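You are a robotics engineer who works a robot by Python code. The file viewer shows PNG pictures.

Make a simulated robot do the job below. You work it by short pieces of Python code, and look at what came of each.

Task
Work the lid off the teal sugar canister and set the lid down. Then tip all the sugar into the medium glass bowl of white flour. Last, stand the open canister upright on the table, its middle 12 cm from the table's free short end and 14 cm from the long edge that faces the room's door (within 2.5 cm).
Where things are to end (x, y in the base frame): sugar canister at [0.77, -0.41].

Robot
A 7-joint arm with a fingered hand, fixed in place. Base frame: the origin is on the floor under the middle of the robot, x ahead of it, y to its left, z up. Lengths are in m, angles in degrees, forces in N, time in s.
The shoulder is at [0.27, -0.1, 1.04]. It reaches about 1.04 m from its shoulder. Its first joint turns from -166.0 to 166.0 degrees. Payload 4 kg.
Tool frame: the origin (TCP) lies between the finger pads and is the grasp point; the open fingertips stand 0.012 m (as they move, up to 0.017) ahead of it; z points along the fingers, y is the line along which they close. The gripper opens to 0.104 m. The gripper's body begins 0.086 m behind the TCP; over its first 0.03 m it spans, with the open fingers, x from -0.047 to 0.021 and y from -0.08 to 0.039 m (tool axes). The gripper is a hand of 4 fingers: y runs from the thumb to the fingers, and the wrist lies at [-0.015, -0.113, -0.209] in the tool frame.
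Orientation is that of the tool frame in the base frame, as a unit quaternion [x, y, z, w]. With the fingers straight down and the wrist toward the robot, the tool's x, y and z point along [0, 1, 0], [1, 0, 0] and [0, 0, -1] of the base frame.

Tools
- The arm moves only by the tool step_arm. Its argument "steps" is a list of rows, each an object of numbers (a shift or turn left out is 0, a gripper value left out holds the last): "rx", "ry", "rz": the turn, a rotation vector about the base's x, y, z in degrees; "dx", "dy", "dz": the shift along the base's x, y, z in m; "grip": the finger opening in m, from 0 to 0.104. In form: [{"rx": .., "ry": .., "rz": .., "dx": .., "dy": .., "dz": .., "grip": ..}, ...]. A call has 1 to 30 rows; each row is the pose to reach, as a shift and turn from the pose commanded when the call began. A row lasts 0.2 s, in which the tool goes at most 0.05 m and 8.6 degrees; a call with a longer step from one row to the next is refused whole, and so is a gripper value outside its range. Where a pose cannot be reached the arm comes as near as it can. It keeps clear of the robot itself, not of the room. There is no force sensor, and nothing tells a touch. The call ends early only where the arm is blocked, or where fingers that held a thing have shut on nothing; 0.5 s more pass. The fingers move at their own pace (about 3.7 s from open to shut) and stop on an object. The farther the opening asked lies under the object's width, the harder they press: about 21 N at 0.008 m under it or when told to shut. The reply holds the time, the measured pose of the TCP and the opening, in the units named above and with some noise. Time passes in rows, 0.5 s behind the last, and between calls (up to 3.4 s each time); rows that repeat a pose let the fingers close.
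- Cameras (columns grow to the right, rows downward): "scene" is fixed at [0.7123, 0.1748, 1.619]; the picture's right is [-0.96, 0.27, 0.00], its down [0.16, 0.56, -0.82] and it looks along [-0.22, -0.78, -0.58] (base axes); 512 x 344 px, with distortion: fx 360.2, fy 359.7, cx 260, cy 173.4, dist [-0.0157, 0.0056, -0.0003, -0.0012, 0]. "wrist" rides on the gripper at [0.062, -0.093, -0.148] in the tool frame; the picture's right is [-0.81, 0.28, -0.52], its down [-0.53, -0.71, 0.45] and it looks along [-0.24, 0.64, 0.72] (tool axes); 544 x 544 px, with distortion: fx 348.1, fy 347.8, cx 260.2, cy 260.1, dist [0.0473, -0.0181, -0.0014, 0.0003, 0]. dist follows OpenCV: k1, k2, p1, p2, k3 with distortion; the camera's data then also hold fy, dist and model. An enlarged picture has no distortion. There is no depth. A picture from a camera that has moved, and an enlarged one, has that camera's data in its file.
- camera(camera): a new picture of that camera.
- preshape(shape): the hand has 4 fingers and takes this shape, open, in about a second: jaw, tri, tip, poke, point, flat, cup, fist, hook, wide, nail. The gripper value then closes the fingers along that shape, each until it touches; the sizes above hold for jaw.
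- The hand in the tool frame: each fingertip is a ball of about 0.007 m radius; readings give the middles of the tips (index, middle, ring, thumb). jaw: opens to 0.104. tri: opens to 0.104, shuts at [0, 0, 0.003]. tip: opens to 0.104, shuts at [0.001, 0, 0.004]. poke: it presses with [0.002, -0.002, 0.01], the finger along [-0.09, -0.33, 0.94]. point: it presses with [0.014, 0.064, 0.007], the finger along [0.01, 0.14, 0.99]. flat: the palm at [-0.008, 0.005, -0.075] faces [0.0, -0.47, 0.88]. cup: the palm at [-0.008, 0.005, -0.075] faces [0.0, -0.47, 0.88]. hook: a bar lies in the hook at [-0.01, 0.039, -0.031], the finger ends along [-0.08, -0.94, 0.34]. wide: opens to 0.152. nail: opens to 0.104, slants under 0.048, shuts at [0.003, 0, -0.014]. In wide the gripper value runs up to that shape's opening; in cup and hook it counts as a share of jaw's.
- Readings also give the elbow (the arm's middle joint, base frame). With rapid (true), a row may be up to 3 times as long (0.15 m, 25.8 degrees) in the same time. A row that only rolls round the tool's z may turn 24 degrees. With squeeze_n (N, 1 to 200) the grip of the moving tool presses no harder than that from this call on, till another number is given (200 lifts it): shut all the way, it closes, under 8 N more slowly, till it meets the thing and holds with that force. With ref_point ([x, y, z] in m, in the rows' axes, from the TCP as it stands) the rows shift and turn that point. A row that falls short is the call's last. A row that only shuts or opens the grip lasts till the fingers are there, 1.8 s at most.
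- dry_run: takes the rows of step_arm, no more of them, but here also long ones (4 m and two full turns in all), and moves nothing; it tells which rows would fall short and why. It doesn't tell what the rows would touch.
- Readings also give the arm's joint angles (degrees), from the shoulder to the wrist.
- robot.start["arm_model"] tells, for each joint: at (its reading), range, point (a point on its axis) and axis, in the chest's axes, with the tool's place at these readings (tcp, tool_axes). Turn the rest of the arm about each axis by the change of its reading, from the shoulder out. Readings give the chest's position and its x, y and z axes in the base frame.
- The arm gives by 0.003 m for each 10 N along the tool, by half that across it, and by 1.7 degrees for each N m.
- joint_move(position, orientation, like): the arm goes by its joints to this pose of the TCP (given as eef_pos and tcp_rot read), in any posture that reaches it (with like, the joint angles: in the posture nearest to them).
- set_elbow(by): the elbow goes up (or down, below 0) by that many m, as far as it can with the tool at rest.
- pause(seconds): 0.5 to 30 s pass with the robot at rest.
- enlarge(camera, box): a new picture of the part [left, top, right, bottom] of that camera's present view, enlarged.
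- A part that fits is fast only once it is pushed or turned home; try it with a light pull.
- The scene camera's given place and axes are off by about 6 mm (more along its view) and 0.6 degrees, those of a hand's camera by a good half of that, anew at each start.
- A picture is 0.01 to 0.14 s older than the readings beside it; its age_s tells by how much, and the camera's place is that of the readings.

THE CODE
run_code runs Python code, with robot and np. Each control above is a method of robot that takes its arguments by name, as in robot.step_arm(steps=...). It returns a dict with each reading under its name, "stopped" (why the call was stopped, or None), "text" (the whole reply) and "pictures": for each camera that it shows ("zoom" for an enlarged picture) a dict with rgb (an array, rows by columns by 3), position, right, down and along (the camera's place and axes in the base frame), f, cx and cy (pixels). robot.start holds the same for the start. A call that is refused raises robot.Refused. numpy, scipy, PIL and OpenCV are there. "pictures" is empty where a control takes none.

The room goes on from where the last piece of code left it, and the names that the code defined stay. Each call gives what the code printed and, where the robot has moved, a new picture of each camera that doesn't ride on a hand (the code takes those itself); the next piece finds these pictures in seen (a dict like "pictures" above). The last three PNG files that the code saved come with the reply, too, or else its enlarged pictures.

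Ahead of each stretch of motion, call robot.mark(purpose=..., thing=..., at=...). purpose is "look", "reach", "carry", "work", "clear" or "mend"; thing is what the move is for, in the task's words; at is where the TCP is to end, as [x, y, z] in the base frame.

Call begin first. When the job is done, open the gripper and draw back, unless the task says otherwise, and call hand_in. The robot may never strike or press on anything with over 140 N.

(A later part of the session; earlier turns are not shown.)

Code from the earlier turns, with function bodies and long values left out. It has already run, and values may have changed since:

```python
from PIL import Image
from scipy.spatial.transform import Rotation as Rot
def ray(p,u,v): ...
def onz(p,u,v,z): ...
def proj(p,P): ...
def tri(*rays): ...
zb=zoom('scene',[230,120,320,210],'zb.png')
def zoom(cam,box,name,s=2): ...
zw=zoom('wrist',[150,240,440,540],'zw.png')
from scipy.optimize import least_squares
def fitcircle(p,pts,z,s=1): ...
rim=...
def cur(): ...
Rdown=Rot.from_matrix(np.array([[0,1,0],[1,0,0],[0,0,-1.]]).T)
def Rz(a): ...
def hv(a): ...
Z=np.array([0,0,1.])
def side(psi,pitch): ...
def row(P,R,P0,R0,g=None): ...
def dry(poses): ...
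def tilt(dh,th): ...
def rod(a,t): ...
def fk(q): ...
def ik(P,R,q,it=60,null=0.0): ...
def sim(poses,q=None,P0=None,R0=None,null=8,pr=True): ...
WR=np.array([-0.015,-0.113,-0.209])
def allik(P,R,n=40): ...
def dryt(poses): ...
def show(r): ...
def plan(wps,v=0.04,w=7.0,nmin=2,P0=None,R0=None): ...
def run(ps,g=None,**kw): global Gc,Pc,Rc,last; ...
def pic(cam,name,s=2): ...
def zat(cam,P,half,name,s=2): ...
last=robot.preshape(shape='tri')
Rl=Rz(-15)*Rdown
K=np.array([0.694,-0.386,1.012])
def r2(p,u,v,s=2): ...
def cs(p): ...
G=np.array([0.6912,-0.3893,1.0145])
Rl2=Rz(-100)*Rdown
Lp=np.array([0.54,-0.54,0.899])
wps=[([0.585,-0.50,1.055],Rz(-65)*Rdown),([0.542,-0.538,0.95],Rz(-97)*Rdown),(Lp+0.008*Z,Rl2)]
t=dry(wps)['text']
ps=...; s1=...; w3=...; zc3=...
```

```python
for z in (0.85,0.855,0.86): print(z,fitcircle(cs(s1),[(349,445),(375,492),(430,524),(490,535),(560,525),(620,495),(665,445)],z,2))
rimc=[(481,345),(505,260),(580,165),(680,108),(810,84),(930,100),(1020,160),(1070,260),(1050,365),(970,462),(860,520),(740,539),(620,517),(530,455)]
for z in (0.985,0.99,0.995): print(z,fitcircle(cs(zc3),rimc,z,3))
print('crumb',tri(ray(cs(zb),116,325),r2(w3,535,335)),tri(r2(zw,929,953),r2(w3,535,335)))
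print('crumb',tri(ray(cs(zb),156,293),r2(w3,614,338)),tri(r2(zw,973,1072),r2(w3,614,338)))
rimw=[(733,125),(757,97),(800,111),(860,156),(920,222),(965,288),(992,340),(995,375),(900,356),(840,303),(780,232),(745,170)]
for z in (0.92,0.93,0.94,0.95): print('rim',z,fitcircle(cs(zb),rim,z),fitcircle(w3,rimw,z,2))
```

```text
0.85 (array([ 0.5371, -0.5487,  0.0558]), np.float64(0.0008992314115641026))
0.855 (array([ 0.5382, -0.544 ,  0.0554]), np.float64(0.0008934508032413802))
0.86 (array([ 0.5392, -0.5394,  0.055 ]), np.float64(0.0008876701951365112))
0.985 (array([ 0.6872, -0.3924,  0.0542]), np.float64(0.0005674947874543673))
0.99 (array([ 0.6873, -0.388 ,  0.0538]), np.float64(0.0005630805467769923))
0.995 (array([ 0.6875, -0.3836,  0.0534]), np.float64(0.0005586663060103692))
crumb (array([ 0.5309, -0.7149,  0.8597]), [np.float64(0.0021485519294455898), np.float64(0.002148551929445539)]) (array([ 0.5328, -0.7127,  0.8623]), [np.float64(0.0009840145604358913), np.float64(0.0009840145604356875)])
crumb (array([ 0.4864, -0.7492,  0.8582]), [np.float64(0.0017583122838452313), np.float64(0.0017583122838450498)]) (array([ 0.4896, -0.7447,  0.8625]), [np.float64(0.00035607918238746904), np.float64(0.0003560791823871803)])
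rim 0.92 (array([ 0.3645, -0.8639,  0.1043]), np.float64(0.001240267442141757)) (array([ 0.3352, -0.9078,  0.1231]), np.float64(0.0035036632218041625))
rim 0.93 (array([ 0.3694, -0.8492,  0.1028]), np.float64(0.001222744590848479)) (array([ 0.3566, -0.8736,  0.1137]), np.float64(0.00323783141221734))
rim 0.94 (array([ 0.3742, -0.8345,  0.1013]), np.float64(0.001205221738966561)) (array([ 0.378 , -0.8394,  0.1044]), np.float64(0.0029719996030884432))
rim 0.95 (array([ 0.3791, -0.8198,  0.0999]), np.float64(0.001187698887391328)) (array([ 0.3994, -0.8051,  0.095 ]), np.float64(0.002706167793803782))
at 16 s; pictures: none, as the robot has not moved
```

```python
robot.mark(purpose='carry',thing='lid of the sugar canister',at=[0.54,-0.54,0.897])
ps=[(Lp,Rl2),(Lp-0.002*Z,Rl2),(Lp-0.002*Z,Rl2)]
r=run(ps,[None,None,0.05])
s1=zat('scene',Lp-0.02*Z,40,'s1.png')
CC=np.array([0.6878,-0.386]);TZ=0.857;RIM=0.994
HP=np.array([[x,y,z] for x in(-0.04,0.02) for y,z in((-0.09,-0.01),(0.09,-0.01),(0.07,0.01),(-0.07,0.01),(0.05,-0.08),(0,-0.075),(-0.08,-0.09),(-0.08,-0.16))]+[[0.062,-0.093,-0.148],WR])
def clear(P,Rm):
    Q=P+HP@Rm.T;dr=np.maximum(np.linalg.norm(Q[:,:2]-CC,axis=1)-0.054,0);dz=np.maximum(Q[:,2]-RIM,0)
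    return np.hypot(dr,dz).min().round(3),Q[:,2].min().round(3)
Rg=side(-65,15)
Cg=np.r_[CC,0.93]
pre=Cg-0.09*hv(-65)+0.06*Z
qa=sim([([0.54,-0.53,1.0],Rl2)],null=0)[-1][0]
qb,e=ik(pre,Rg,[-10,35,-16,128,108,-70,53]);print(qb,e)
for s in np.linspace(0,1,11):
    p_,r_,pts,_=fk(qa+s*(qb-qa));print(s.round(1),p_,clear(p_,r_))
```

```text
{'stopped': None, 'time_s': 17.9, 'eef_pos': [0.5394, -0.5377, 0.8984], 'tcp_rot': [0.996, -0.087, -0.002, -0.001], 'width': 0.0515, 'fingertips': [[0.0092, 0.032, 0.0038], [-0.0074, 0.0331, 0.0033], [-0.0251, -0.0075, -0.055], [0.0005, -0.0326, 0.003]], 'joint angles': [0.4, 39.2, -62.3, 127.4, 44.7, 8.3, 8.5], 'elbow': [0.5545, -0.1377, 1.3579]}
err [-0.0006  0.0023  0.0014] [0.1342 0.2184 0.0158]
[-14.  39. -84. 123.  37.  24.  12.] err 0.000 elb [ 0.54 -0.07  1.37] wr [ 0.54 -0.42  1.21]
[-16.9018  32.543  -14.4589 132.5451 112.6653 -76.2485  62.9935] 6.730558342002695e-08
0.0 [ 0.54 -0.53  1.  ] (np.float64(0.075), np.float64(0.99))
0.1 [ 0.5947 -0.5312  0.984 ] (np.float64(0.029), np.float64(0.963))
0.2 [ 0.6414 -0.5247  0.9735] (np.float64(0.002), np.float64(0.943))
0.3 [ 0.6782 -0.5119  0.9674] (np.float64(0.0), np.float64(0.931))
0.4 [ 0.7039 -0.4938  0.9643] (np.float64(0.0), np.float64(0.924))
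0.5 [ 0.7182 -0.4714  0.9632] (np.float64(0.0), np.float64(0.921))
0.6 [ 0.7216 -0.4449  0.9637] (np.float64(0.0), np.float64(0.921))
0.7 [ 0.715  -0.4146  0.9658] (np.float64(0.0), np.float64(0.924))
0.8 [ 0.6997 -0.3809  0.9702] (np.float64(0.004), np.float64(0.929))
0.9 [ 0.6773 -0.3439  0.9779] (np.float64(0.009), np.float64(0.937))
1.0 [ 0.6498 -0.3044  0.99  ] (np.float64(0.05), np.float64(0.949))
at 18 s; pictures: scene, s1.png
```

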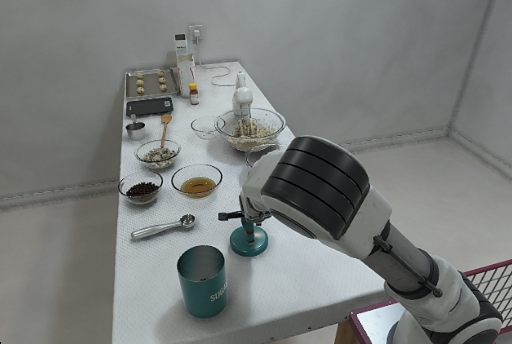

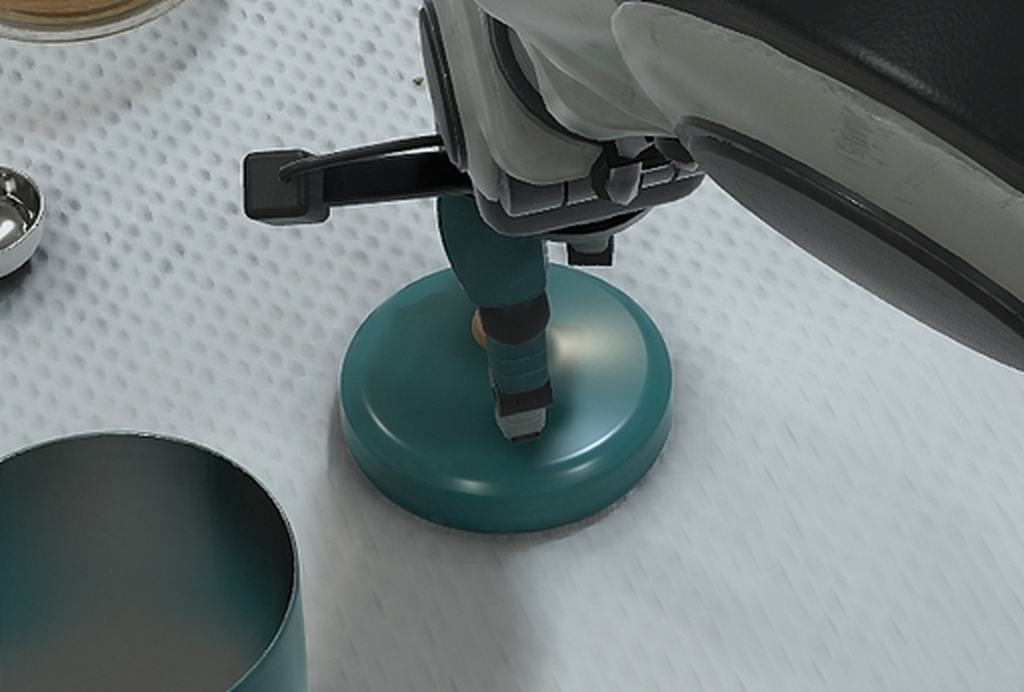

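```python
qn=np.array(last['joint angles'])
def Rs(s): return Rot.from_matrix(fk(qn+s*(qb-qn))[1])
pre=Cg-0.095*hv(-65)+0.085*Z
wps=[([0.541,-0.54,0.935],Rs(0.03)),([0.575,-0.52,1.01],Rs(0.25)),([0.63,-0.45,1.06],Rs(0.55)),([0.655,-0.36,1.06],Rs(0.8)),(pre,Rg)]
ps=plan(wps);print(len(ps))
o=sim(ps,null=0,pr=False)
for (P,R),(q,e) in zip(ps,o): print(P.round(3),q.round(),round(e,3),clear(P,R.as_matrix()))
B=np.array([0.377,-0.834,0.941])
Rb=side(-48,15)
fut=[(Cg,Rg),(Cg+0.11*Z,Rg),([0.55,-0.68,1.06],side(-55,15)),([0.29,-0.83,1.05],Rb)]+[([0.32,-0.83,1.04],tilt(5,th)*Rb) for th in (50,100,145)]
sim(fut,q=o[-1][0],null=0)
dryt(wps+fut)
```

```text
15
[ 0.54  -0.54   0.915] [ -1.  39. -65. 127.  45.   9.   9.] 0.0 (np.float64(0.077), np.float64(0.903))
[ 0.542 -0.54   0.943] [ -6.  37. -70. 128.  45.  10.  11.] 0.0 (np.float64(0.075), np.float64(0.928))
[ 0.55  -0.536  0.971] [-11.  34. -74. 130.  47.   7.  14.] 0.0 (np.float64(0.064), np.float64(0.948))
[ 0.563 -0.528  0.993] [-17.  33. -78. 131.  50.   4.  17.] 0.0 (np.float64(0.047), np.float64(0.964))
[ 0.576 -0.519  1.011] [-23.  33. -81. 133.  53.   1.  21.] 0.0 (np.float64(0.037), np.float64(0.977))
[ 0.589 -0.507  1.028] [-29.  35. -86. 134.  58.   0.  26.] 0.0 (np.float64(0.039), np.float64(0.99))
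[ 0.604 -0.491  1.044] [-35.  40. -91. 135.  63.   2.  31.] 0.0 (np.float64(0.028), np.float64(1.003))
[ 0.618 -0.471  1.056] [-40.  48. -95. 136.  68.   5.  37.] 0.0 (np.float64(0.018), np.float64(1.012))
[ 0.63  -0.449  1.06 ] [-44.  59. -98. 136.  71.  10.  46.] 0.0 (np.float64(0.021), np.float64(1.015))
[ 0.641 -0.422  1.06 ] [ -47.   73. -102.  137.   70.   20.   61.] 0.0 (np.float64(0.021), np.float64(1.015))
[ 0.651 -0.39   1.06 ] [ -50.   86. -106.  136.   65.   30.   78.] 0.0 (np.float64(0.021), np.float64(1.015))
[ 0.655 -0.358  1.06 ] [ -53.   96. -109.  135.   60.   39.   93.] 0.0 (np.float64(0.031), np.float64(1.016))
[ 0.653 -0.329  1.045] [ -56.  106. -110.  134.   55.   47.  106.] 0.0 (np.float64(0.045), np.float64(1.002))
[ 0.65  -0.31   1.025] [ -59.  113. -109.  133.   53.   52.  116.] 0.0 (np.float64(0.058), np.float64(0.984))
[ 0.648 -0.3    1.015] [ -60.  116. -109.  133.   52.   55.  120.] 0.0 (np.float64(0.065), np.float64(0.974))
[-51. 118. -97. 125.  61.  47. 127.] err 0.000 elb [0.54 0.17 0.85] wr [ 0.7  -0.15  0.97]
[ -46.  108. -109.  126.   55.   46.  117.] err 0.000 elb [0.58 0.17 0.92] wr [ 0.7  -0.15  1.08]
[  -2.   99. -105.  126.  136.   42.   34.] err 0.000 elb [ 0.69 -0.13  0.98] wr [ 0.52 -0.45  1.1 ]
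[  43.   98. -104.  114.  164.   74.   11.] err 0.005 elb [ 0.55 -0.42  0.99] wr [ 0.24 -0.6   1.09]
[  42.  115. -120.  115.  162.   63.  -13.] err 0.002 elb [ 0.54 -0.39  0.88] wr [ 0.31 -0.6   1.09]
[  38.  118. -120.  115.  164.   51.  -62.] err 0.017 elb [ 0.55 -0.36  0.86] wr [ 0.34 -0.59  1.07]
[  37.  118. -120.  116.  164.   48. -109.] err 0.084 elb [ 0.56 -0.36  0.86] wr [ 0.35 -0.59  1.08]
every row is in reach
at 18 s; pictures: scene
```

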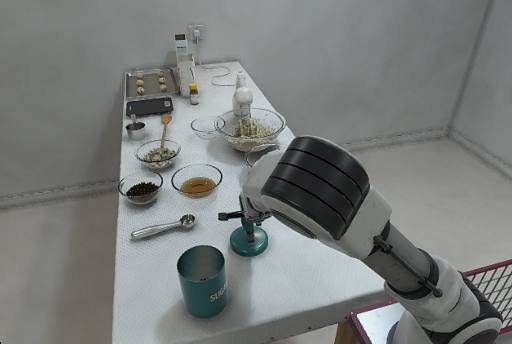

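```python
for A,Ra,pre in (([0.54,-0.52,1.08],Rl2,Cg-0.085*hv(-65)+0.14*Z),([0.55,-0.52,1.08],Rs(0.15),Cg-0.085*hv(-65)+0.14*Z)):
    qa=sim([(A,Ra)],null=0)[-1][0]
    qb2,e=ik(pre,Rg,[-15,20,-22,128,108,-70,43]);print(qb2,e,fk(qb2)[2][3])
    for s in np.linspace(0,1,11):
        p_,r_,pts,_=fk(qa+s*(qb2-qa));print(s.round(1),p_,clear(p_,r_))
sim(fut,q=qb2,null=0);
```

```text
[-22.  39. -97. 118.  32.  36.  14.] err 0.000 elb [ 0.53 -0.04  1.37] wr [ 0.54 -0.41  1.29]
[-21.2281  21.9167 -20.106  131.3069 112.8505 -80.45    51.5388] 1.4254146186405337e-07 [ 0.4543 -0.0432  1.4204]
0.0 [ 0.54 -0.52  1.08] (np.float64(0.111), np.float64(1.07))
0.1 [ 0.6028 -0.5285  1.0607] (np.float64(0.069), np.float64(1.039))
0.2 [ 0.6573 -0.5267  1.0496] (np.float64(0.038), np.float64(1.018))
0.3 [ 0.7004 -0.517   1.0446] (np.float64(0.013), np.float64(1.006))
0.4 [ 0.73   -0.5011  1.0436] (np.float64(0.013), np.float64(1.001))
0.5 [ 0.7456 -0.4802  1.0446] (np.float64(0.024), np.float64(1.0))
0.6 [ 0.7476 -0.4546  1.0463] (np.float64(0.037), np.float64(1.002))
0.7 [ 0.7374 -0.4245  1.0486] (np.float64(0.034), np.float64(1.006))
0.8 [ 0.7167 -0.3899  1.0522] (np.float64(0.017), np.float64(1.011))
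0.9 [ 0.6874 -0.3511  1.0588] (np.float64(0.024), np.float64(1.017))
1.0 [ 0.6519 -0.309   1.07  ] (np.float64(0.066), np.float64(1.029))
[ -29.   37. -100.  126.   41.   23.   19.] err 0.000 elb [ 0.51 -0.02  1.38] wr [ 0.53 -0.37  1.27]
[-21.2281  21.9167 -20.106  131.3069 112.8505 -80.45    51.5388] 1.4254146186405337e-07 [ 0.4543 -0.0432  1.4204]
0.0 [ 0.55 -0.52  1.08] (np.float64(0.101), np.float64(1.054))
0.1 [ 0.6004 -0.5256  1.0679] (np.float64(0.073), np.float64(1.034))
0.2 [ 0.6433 -0.5229  1.0598] (np.float64(0.038), np.float64(1.02))
0.3 [ 0.677  -0.5131  1.055 ] (np.float64(0.018), np.float64(1.011))
0.4 [ 0.7007 -0.4974  1.0523] (np.float64(0.012), np.float64(1.006))
0.5 [ 0.7141 -0.4766  1.0511] (np.float64(0.012), np.float64(1.005))
0.6 [ 0.7176 -0.451   1.0509] (np.float64(0.017), np.float64(1.006))
0.7 [ 0.712  -0.421   1.0519] (np.float64(0.023), np.float64(1.008))
0.8 [ 0.6983 -0.3869  1.0547] (np.float64(0.023), np.float64(1.013))
0.9 [ 0.6778 -0.3493  1.0604] (np.float64(0.031), np.float64(1.019))
1.0 [ 0.6519 -0.309   1.07  ] (np.float64(0.066), np.float64(1.029))
[-12.  45. -22. 125. 105. -66.  65.] err 0.000 elb [ 0.59 -0.05  1.32] wr [ 0.7  -0.15  0.97]
[-13.  30. -24. 126. 106. -71.  51.] err 0.000 elb [ 0.51 -0.06  1.39] wr [ 0.7  -0.15  1.08]
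[ 21.  30. -39. 126.  45. -44.  75.] err 0.000 elb [ 0.48 -0.21  1.39] wr [ 0.52 -0.45  1.1 ]
[ 68.  36. -33. 114. -17. -49. 110.] err 0.000 elb [ 0.35 -0.37  1.36] wr [ 0.24 -0.6   1.09]
[ 44.  46. -56. 115.  -0. -46.  67.] err 0.000 elb [ 0.48 -0.35  1.32] wr [ 0.31 -0.6   1.09]
[ 31.  67. -75. 115.   9. -49.  38.] err 0.000 elb [ 0.59 -0.34  1.2 ] wr [ 0.34 -0.59  1.07]
[ 28.  90. -88. 115.  15. -53.  16.] err 0.000 elb [ 0.62 -0.33  1.04] wr [ 0.35 -0.59  1.03]
at 18 s; pictures: none, as the robot has not moved
```

```python
A=np.array([0.548,-0.515,1.10]);Ra=Rs(0.15)
pre=Cg-0.085*hv(-65)+0.17*Z
robot.mark(purpose='clear',thing='lid of the sugar canister',at=list(A))
r=run(plan([([0.54,-0.54,0.94],Rl2),(A,Ra)]),[0.05,0.06]+[0.104]*28)
qa=np.array(last['joint angles']);qb2,e=ik(pre,Rg,[-15,20,-20,128,108,-75,43])
cl=[clear(*fk(qa+s*(qb2-qa))[:2]) for s in np.linspace(0,1,21)];print(qb2,np.min(cl,0))
if np.min(cl,0)[1]>1.02:
    robot.mark(purpose='reach',thing='sugar canister',at=list(Cg))
    last=robot.joint_move(position=[float(x) for x in pre],orientation=[float(x) for x in Rg.as_quat()],like=[float(x) for x in qb2]);show(last)
    Pc,Rc=pre,Rg
    last=robot.preshape(shape='wide');show(last)
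    w4=pic('wrist','w4.png');wz4=zat('wrist',np.r_[CC,0.97],100,'wz4.png');s4=zat('scene',pre-0.03*Z,70,'s4.png')
```

```text
{'stopped': None, 'time_s': 19.9, 'eef_pos': [0.546, -0.5145, 1.1041], 'tcp_rot': [0.983, -0.134, 0.107, 0.064], 'width': 0.0988, 'fingertips': [[0.0089, 0.0589, 0.0031], [-0.008, 0.0595, 0.0039], [-0.0251, -0.0075, -0.055], [-0.0009, -0.06, 0.0016]], 'joint angles': [-31.7, 37.7, -105.2, 124.4, 39.2, 27.1, 18.2], 'elbow': [0.5011, -0.0012, 1.3809]}
err [-0.002   0.0005  0.0041] [0.2652 0.3539 0.0575]
[-20.08    17.857  -18.5611 130.2837 112.3876 -83.6257  47.7071] [0.032 1.025]
{'stopped': None, 'time_s': 24.8, 'eef_pos': [0.6514, -0.3081, 1.0988], 'tcp_rot': [0.67, -0.425, 0.514, 0.326], 'width': 0.0988, 'fingertips': [[0.0089, 0.0589, 0.0031], [-0.008, 0.0595, 0.0039], [-0.0251, -0.0075, -0.055], [-0.0009, -0.06, 0.0016]], 'joint angles': [-19.8, 17.2, -18.1, 130.7, 112.1, -83.9, 47.7], 'elbow': [0.4251, -0.0558, 1.4333]}
{'stopped': None, 'time_s': 25.6, 'eef_pos': [0.6513, -0.3082, 1.0988], 'tcp_rot': [0.67, -0.425, 0.514, 0.326], 'width': 0.1508, 'fingertips': [[0.0055, 0.082, -0.0136], [-0.011, 0.0819, -0.0121], [-0.0267, 0.0737, -0.0115], [0.0018, -0.0827, -0.0136]], 'joint angles': [-19.8, 17.2, -18.1, 130.7, 112.1, -83.9, 47.7], 'elbow': [0.4251, -0.0558, 1.4333]}
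at 26 s; pictures: scene, w4.png, wz4.png, s4.png
```

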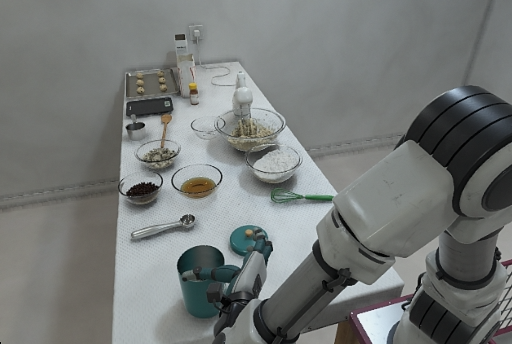

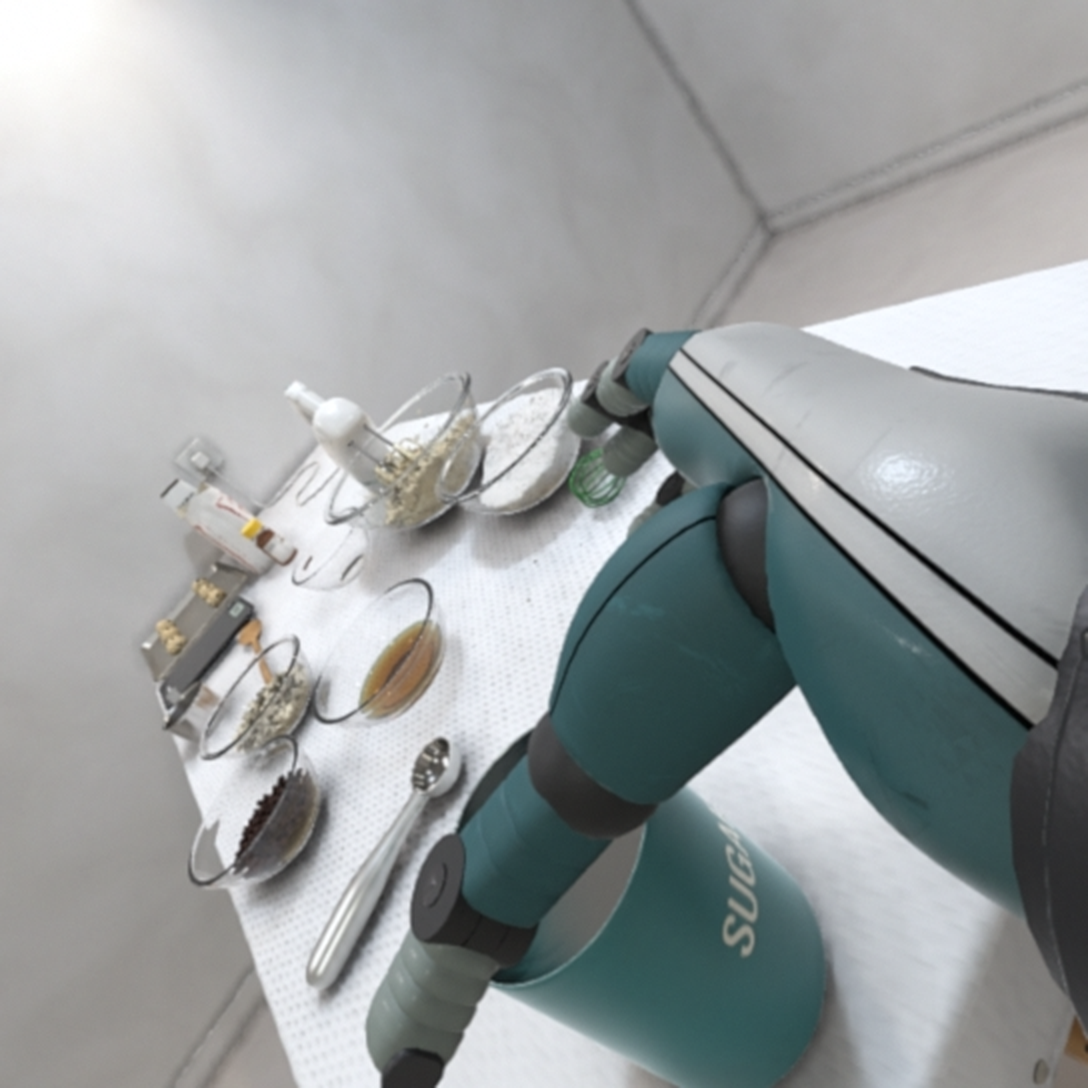

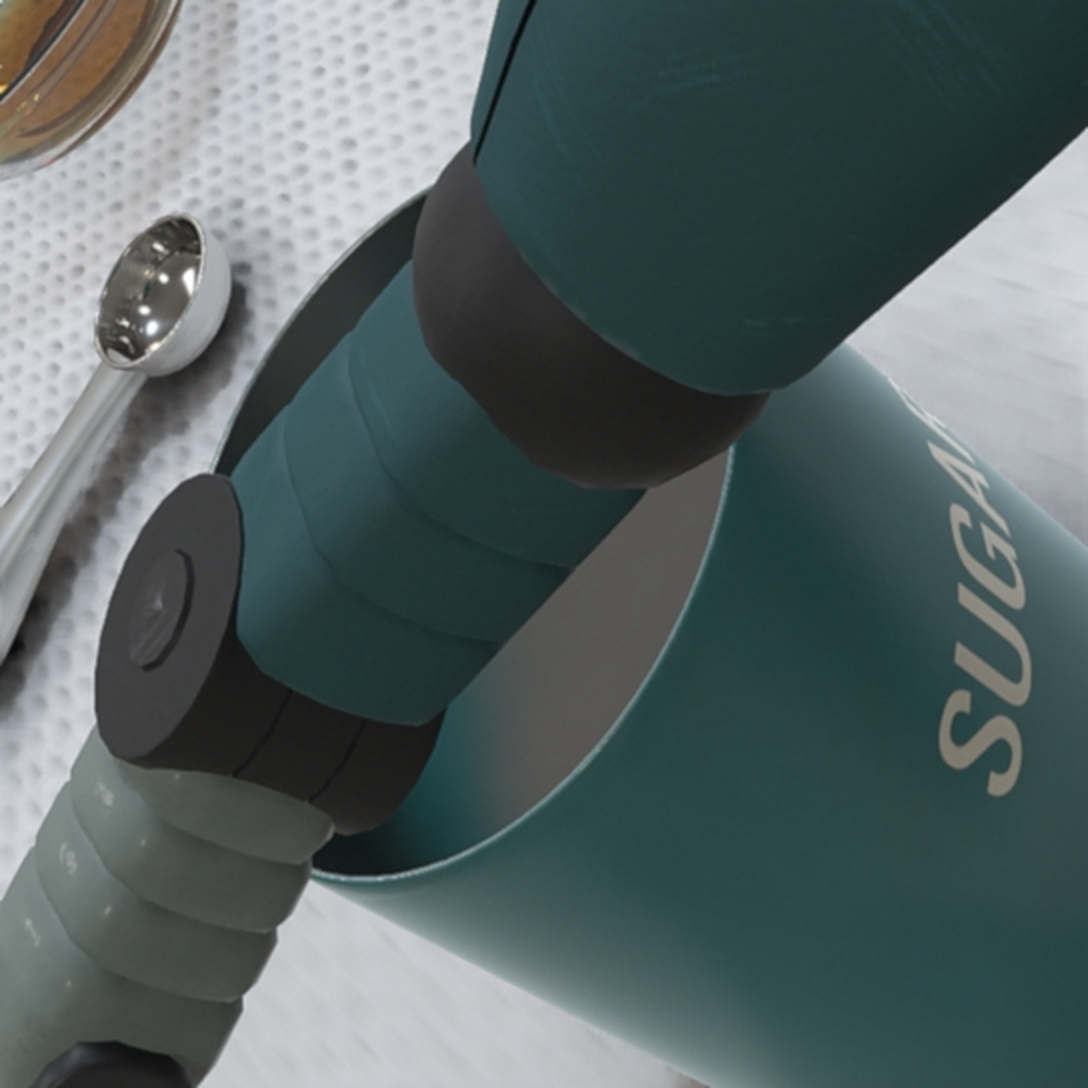

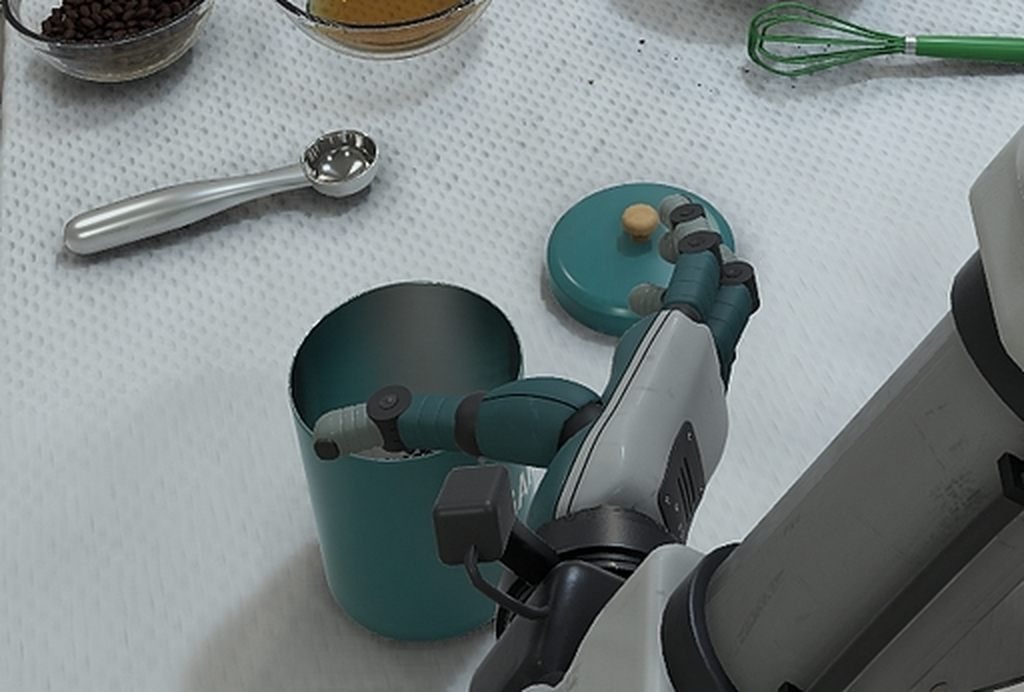

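```python
P,R=cur()
def ontool(p,u,v,x=0.0,s=2):
    P,R=cur();o,r=r2(p,u,v,s);o=R.inv().apply(o-P);r=R.inv().apply(r);return o+r*(x-o[0])/r[0]
tips=P+R.apply(np.array(last['fingertips']));print(proj(cs(s4),tips)*2+.5)
for uv in [(316,420),(345,406),(410,396),(460,395),(490,390),(520,379),(560,378),(590,395),(612,375),(620,340),(660,310),(675,265),(662,212)]:
    q=ontool(cs(s4),*uv);print(uv,q,np.hypot(q[1],q[2]).round(3))
for z in (0.99,0.995,1.0): print(z,fitcircle(wz4,[(428,190),(340,262),(260,370),(216,470),(320,877),(400,877),(500,830),(600,742),(680,620),(730,450)],z,2),fitcircle(cs(zc3),rimc,z,3))
for z in (0.855,0.86,0.865): print(z,fitcircle(w4,[(805,895),(822,935),(824,980),(812,1030),(790,1068)],z,2))
rim4=[(437,490),(455,448),(490,408),(525,380),(558,367),(572,385),(560,420),(525,460),(480,493),(450,503)]
for z in (0.93,0.94,0.95): print('rim',z,fitcircle(w4,rim4,z,2))
```

```text
[[675.8395 216.9985]
 [680.2712 248.7499]
 [671.0424 288.3871]
 [335.4343 434.9819]]
(316, 420) [ 0.     -0.0826  0.0027] 0.083
(345, 406) [ 0.     -0.0711  0.0008] 0.071
(410, 396) [ 0.     -0.0515 -0.0149] 0.054
(460, 395) [ 0.     -0.0387 -0.0303] 0.049
(490, 390) [ 0.     -0.0297 -0.0373] 0.048
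(520, 379) [ 0.     -0.0186 -0.0413] 0.045
(560, 378) [ 0.     -0.0085 -0.0533] 0.054
(590, 395) [ 0.     -0.0072 -0.0705] 0.071
(612, 375) [ 0.      0.0051 -0.068 ] 0.068
(620, 340) [ 0.      0.0199 -0.0537] 0.057
(660, 310) [ 0.      0.0415 -0.0516] 0.066
(675, 265) [ 0.      0.0643 -0.0332] 0.072
(662, 212) [0.     0.0855 0.0016] 0.086
0.99 (array([ 0.6872, -0.3932,  0.0536]), np.float64(0.0007741863109651942)) (array([ 0.6873, -0.388 ,  0.0538]), np.float64(0.0005630805467769923))
0.995 (array([ 0.687 , -0.3875,  0.0523]), np.float64(0.000755665107325082)) (array([ 0.6875, -0.3836,  0.0534]), np.float64(0.0005586663060103692))
1.0 (array([ 0.6869, -0.3818,  0.0511]), np.float64(0.0007371439038420177)) (array([ 0.6876, -0.3791,  0.053 ]), np.float64(0.0005542520653350341))
0.855 (array([ 0.6861, -0.3938,  0.055 ]), np.float64(0.0005432382299187313))
0.86 (array([ 0.686 , -0.3903,  0.0542]), np.float64(0.0005353423254319672))
0.865 (array([ 0.6859, -0.3868,  0.0534]), np.float64(0.0005274464206695417))
rim 0.93 (array([ 0.3567, -0.8677,  0.1083]), np.float64(0.005176498069269758))
rim 0.94 (array([ 0.3687, -0.8412,  0.1043]), np.float64(0.004984063194880206))
rim 0.95 (array([ 0.3808, -0.8147,  0.1002]), np.float64(0.004791628322657643))
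at 26 s; pictures: none, as the robot has not moved
```

```python
CC=np.array([0.687,-0.388])
Rg=side(-65,6)
Gp=np.r_[CC,0.926]-0.007*hv(-65)-0.001*hv(-155)
wps=[(Gp-0.07*hv(-65)+0.05*Z,side(-65,8)),(Gp-0.035*hv(-65)+0.006*Z,Rg)]
ps=plan(wps,v=0.03)+[(Gp-d*hv(-65)+h*Z,Rg) for d,h in ((0.024,0.003),(0.014,0.001),(0.006,0),(0.002,0),(0,0))]
sim([ps[-1]],null=0)
robot.mark(purpose='reach',thing='sugar canister',at=list(Gp))
r=run(ps)
w5=pic('wrist','w5.png');s5=zat('scene',Gp+0.01*Z,60,'s5.png')
```

```text
[-12.  50. -20. 125. 104. -72.  75.] err 0.000 elb [ 0.61 -0.04  1.29] wr [ 0.7  -0.14  0.93]
{'stopped': None, 'time_s': 28.8, 'eef_pos': [0.6847, -0.3792, 0.9251], 'tcp_rot': [0.629, -0.4, 0.562, 0.358], 'width': 0.1513, 'fingertips': [[0.0055, 0.082, -0.0136], [-0.0116, 0.0828, -0.0128], [-0.0268, 0.0829, -0.0171], [0.0012, -0.0832, -0.0149]], 'joint angles': [-12.4, 49.2, -20.9, 125.1, 103.8, -71.3, 75.2], 'elbow': [0.6132, -0.0402, 1.29]}
err [-0.0002  0.002  -0.0009] [0.3545 0.2139 0.0537]
at 29 s; pictures: scene, w5.png, s5.png
```

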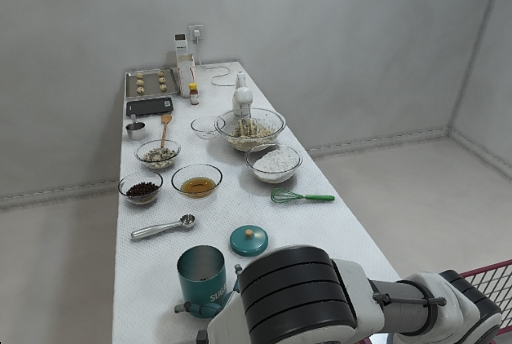

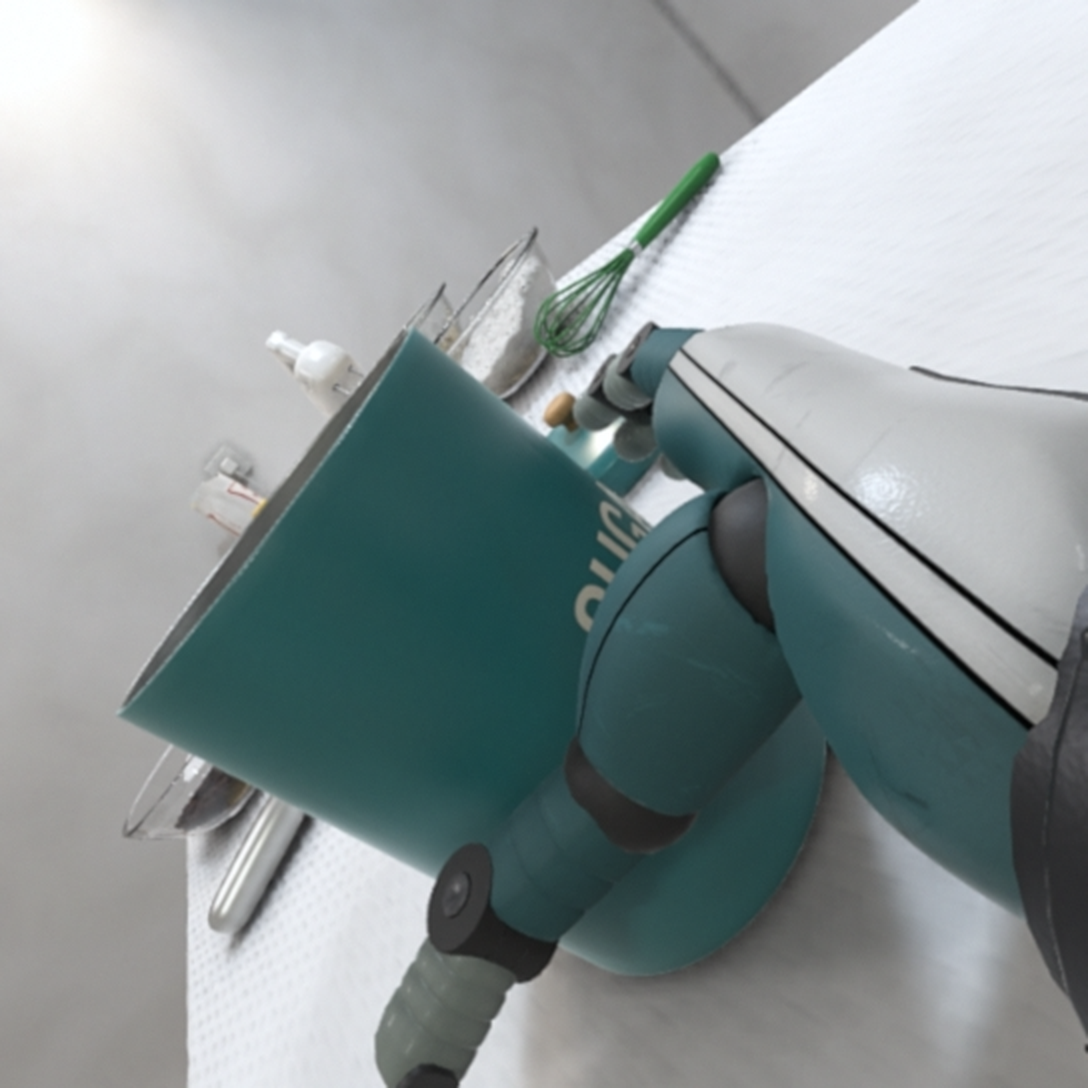

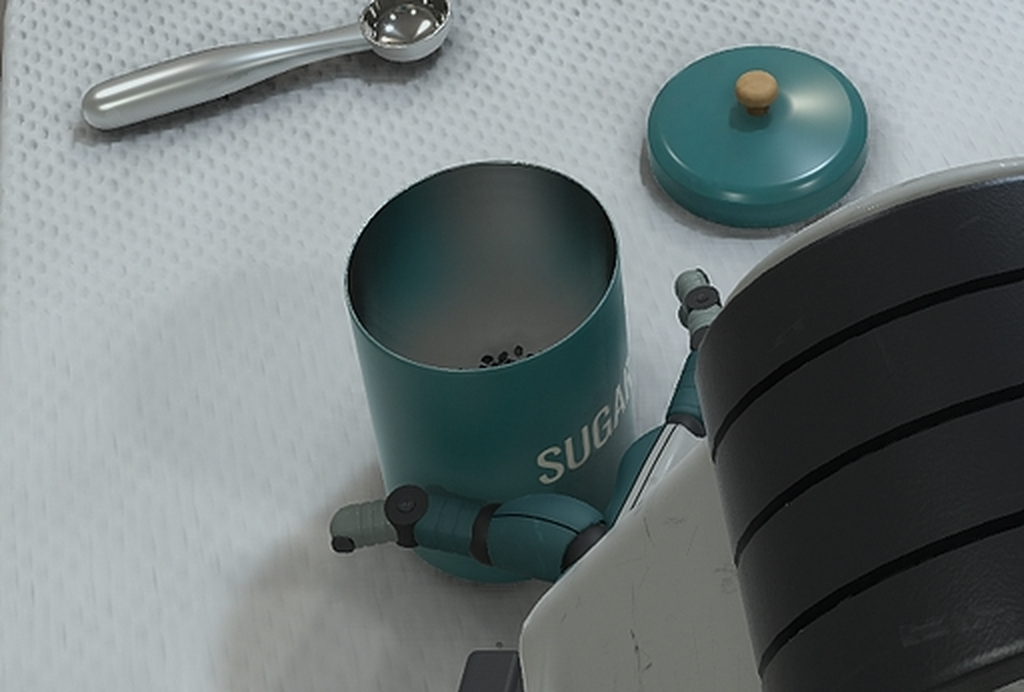

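```python
P,R=cur()
rim5=[(346,275),(362,228),(410,185),(500,160),(570,175),(610,215),(619,255),(595,312),(540,355),(465,372),(400,358),(360,322)]
c,e=fitcircle(cs(s5),rim5,0.99,2);print(c,e,R.inv().apply(np.r_[c[:2],P[2]]-P))
c2,e=fitcircle(w5,[(565,950),(600,968),(640,976),(690,965),(740,930),(790,865),(820,790),(826,745)],0.86,2);print(c2,e,R.inv().apply(np.r_[c2[:2],P[2]]-P))
def fitcan(p,sil,rimp=(),botp=(),s=2,x0=None,r=0.054,H=0.134):
    # rim centre and axis from silhouette lines and circles
    def res(x):
        c=x[:3];a=np.array(x0[3:6])+x[3:6];n=np.linalg.norm(a);a=a/n;out=[(n-1)*.01]
        for pp,ss,ri,bo in zip(p,sil,rimp,botp):
            for uv in ss:
                o,d=r2(pp,*uv,s);m=np.cross(d,a);out.append(abs((c-o)@m)/np.linalg.norm(m)-r)
            for pts,cc in ((ri,c),(bo,c-H*a)):
                u=np.cross(a,[0.3,0.9,0.1]);u/=np.linalg.norm(u);v=np.cross(a,u);t=np.linspace(0,2*np.pi,1440)[:,None]
                Q=cc+r*(np.cos(t)*u+np.sin(t)*v)
                for uv in pts:
                    o,d=r2(pp,*uv,s);out.append(np.linalg.norm(np.cross(Q-o,d),axis=1).min())
        return out
    f=least_squares(res,np.r_[x0[:3],0,0,0],diff_step=None,x_scale=0.01);a=np.array(x0[3:6])+f.x[3:6]
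    return f.x[:3],a/np.linalg.norm(a),np.abs(f.fun).max()
for uv in [(335,512),(370,500),(430,492),(480,500),(520,493),(560,494),(600,512),(620,470),(640,436)]:
    q=ontool(cs(s5),*uv);print(uv,q)
print(proj(cs(s5),P+R.apply(np.array(last['fingertips'])))*2+.5)
```

```text
[ 0.6873 -0.3879  0.0536] 0.0004547605559431442 [0.001  0.0014 0.0089]
[ 0.6867 -0.3926  0.0565] 0.0007213969123425826 [0.0015 0.0039 0.0129]
(335, 512) [ 0.     -0.0854 -0.0086]
(370, 500) [ 0.     -0.0725 -0.0132]
(430, 492) [ 0.     -0.0534 -0.0265]
(480, 500) [ 0.     -0.0412 -0.0435]
(520, 493) [ 0.     -0.028  -0.0517]
(560, 494) [ 0.     -0.0169 -0.063 ]
(600, 512) [ 0.     -0.0106 -0.0809]
(620, 470) [ 0.      0.0067 -0.07  ]
(640, 436) [ 0.      0.0223 -0.062 ]
[[684.1135 285.0259]
 [688.7107 311.8878]
 [698.5957 342.2239]
 [347.4893 516.3976]]
at 29 s; pictures: none, as the robot has not moved
```

```python
Gp2=Gp+0.008*hv(-65)+0.0015*hv(-155)
robot.mark(purpose='reach',thing='sugar canister',at=list(Gp2))
r=run([((Gp+Gp2)/2,Rg),(Gp2,Rg),(Gp2,Rg)],[0.15,0.14,0.085])
w5=pic('wrist','w5.png');s5=zat('scene',Gp+0.01*Z,60,'s5.png')
```

```text
{'stopped': None, 'time_s': 30.8, 'eef_pos': [0.6878, -0.3879, 0.9246], 'tcp_rot': [0.629, -0.4, 0.562, 0.358], 'width': 0.122, 'fingertips': [[0.0052, 0.0568, 0.0032], [-0.011, 0.0575, 0.0037], [-0.0269, 0.054, -0.0004], [-0.0006, -0.0697, -0.0041]], 'joint angles': [-11.7, 49.3, -21.4, 124.7, 103.0, -70.8, 75.0], 'elbow': [0.6107, -0.0429, 1.2899]}
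err [ 0.0008  0.0012 -0.0014] [0.3545 0.2139 0.0537]
at 31 s; pictures: scene, w5.png, s5.png
```

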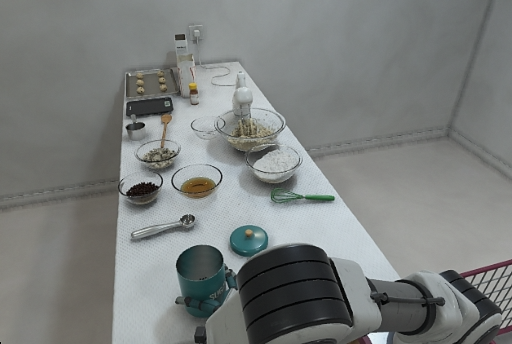

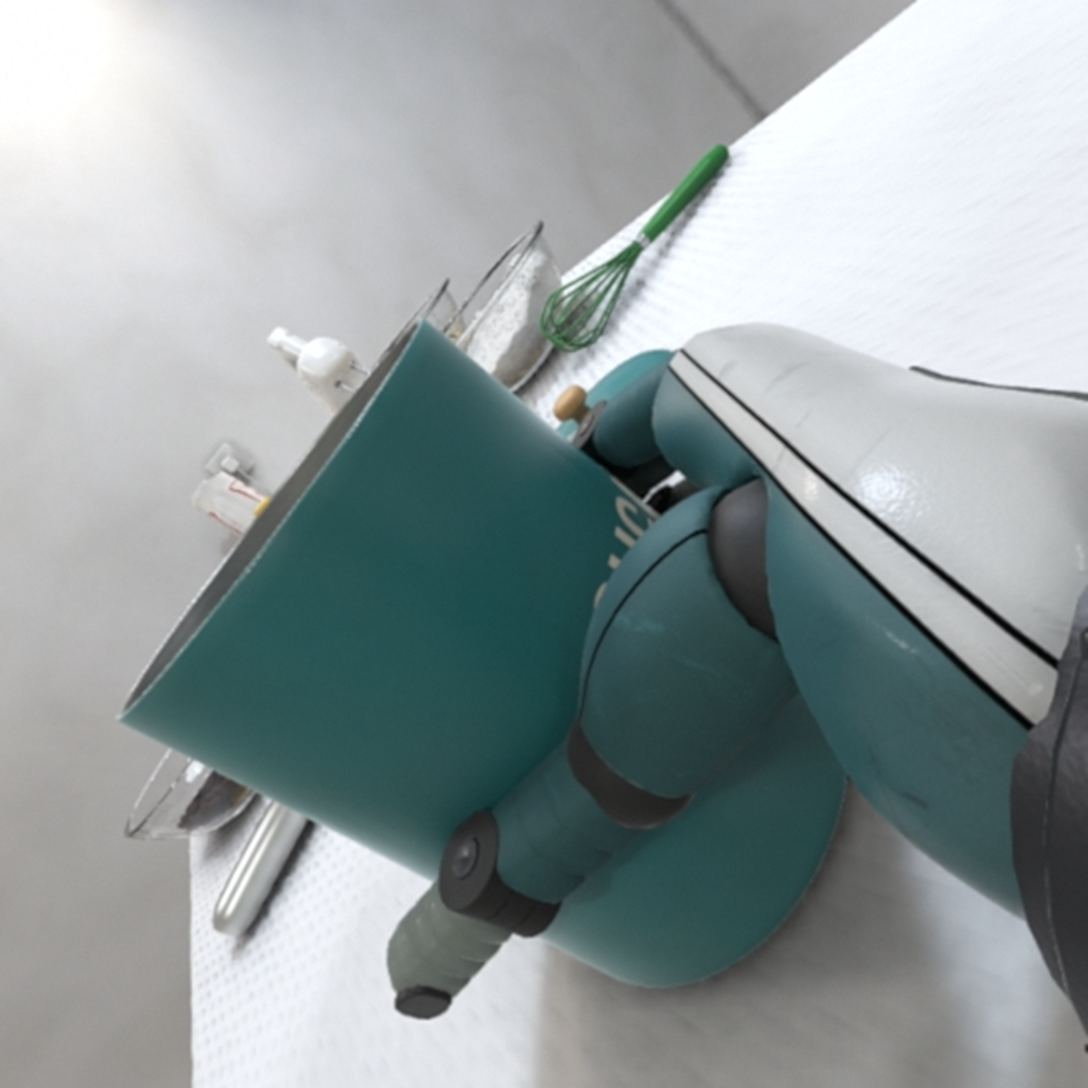

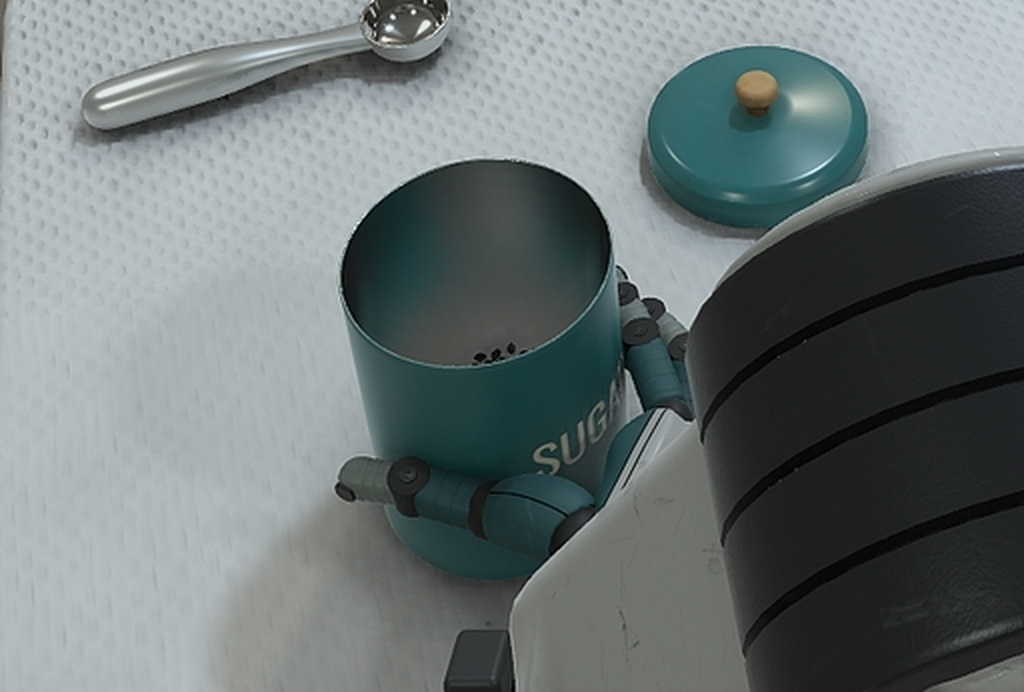

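```python
r=robot.camera(camera='scene');print(r['text'])
w5=pic('wrist','w5.png');s5=zat('scene',Gp+0.01*Z,45,'s5.png');wz5=zoom('wrist',[160,340,360,540],'wz5.png')
```

```text
taken
at 31 s; pictures: w5.png, s5.png, wz5.png
```

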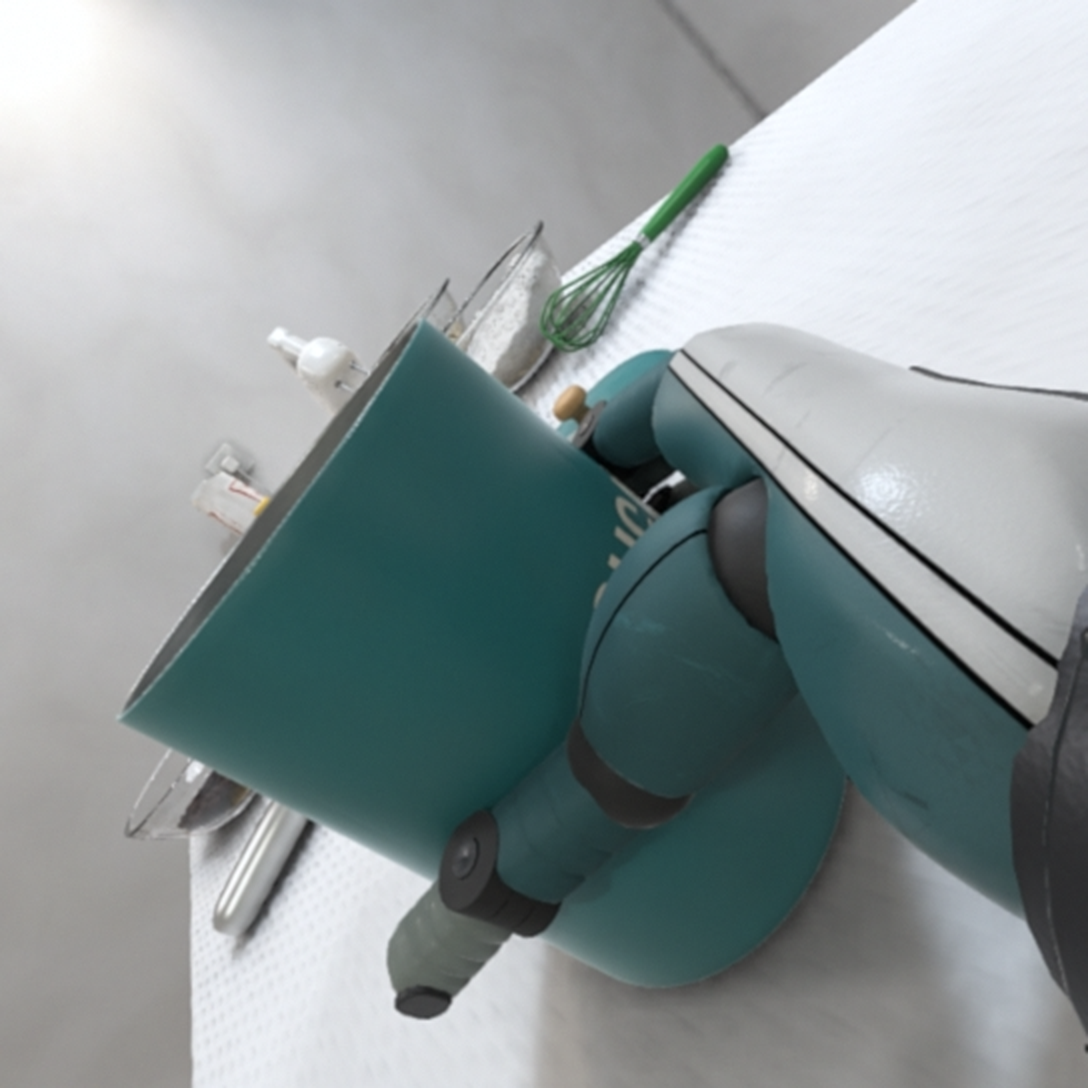

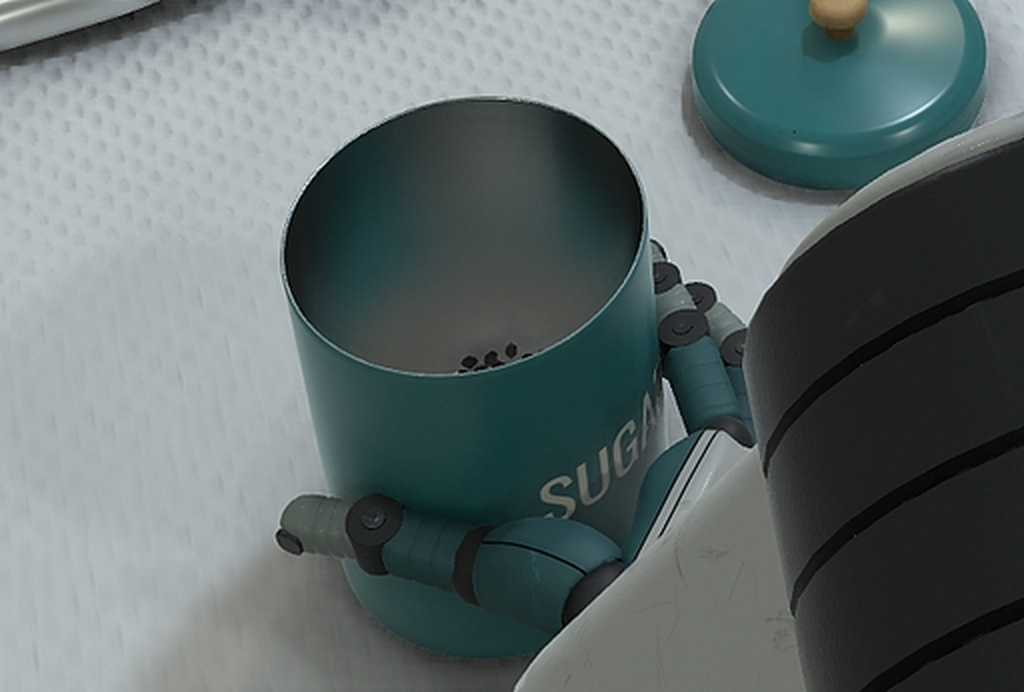

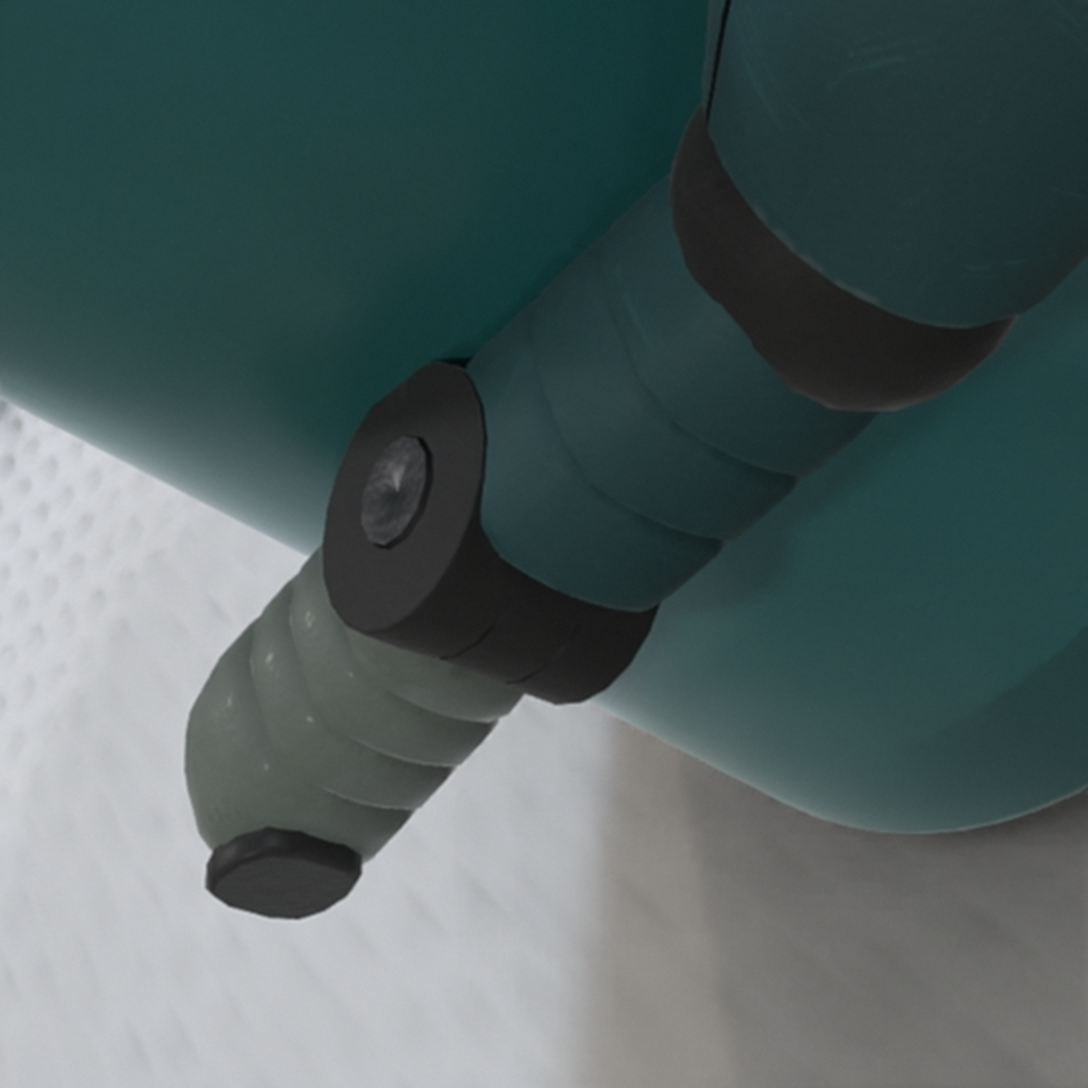

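```python
robot.mark(purpose='carry',thing='sugar canister',at=list(Gp2+0.015*Z))
r=run([(Gp2,Rg)]+[(Gp2+h*Z,Rg) for h in (0.002,0.005,0.009,0.013,0.015)],0.0)
w6=pic('wrist','w6.png');s6=zat('scene',Gp+0.01*Z,45,'s6.png')
Image.fromarray((w6['rgb']//2+w5['rgb']//2)).resize((1088,1088)).save('bl.png')
```

```text
{'stopped': None, 'time_s': 32.5, 'eef_pos': [0.6858, -0.3903, 0.9409], 'tcp_rot': [0.629, -0.4, 0.561, 0.359], 'width': 0.1212, 'fingertips': [[0.0062, 0.0526, 0.0033], [-0.0109, 0.0562, 0.0058], [-0.0272, 0.0517, 0.002], [0.0, -0.0669, -0.0033]], 'joint angles': [-11.9, 47.3, -21.9, 125.2, 102.8, -71.1, 73.5], 'elbow': [0.6026, -0.0464, 1.3004]}
err [-0.0012 -0.0012 -0.0001] [ 0.3285  0.3315 -0.0522]
at 32 s; pictures: scene, w6.png, s6.png, bl.png
```

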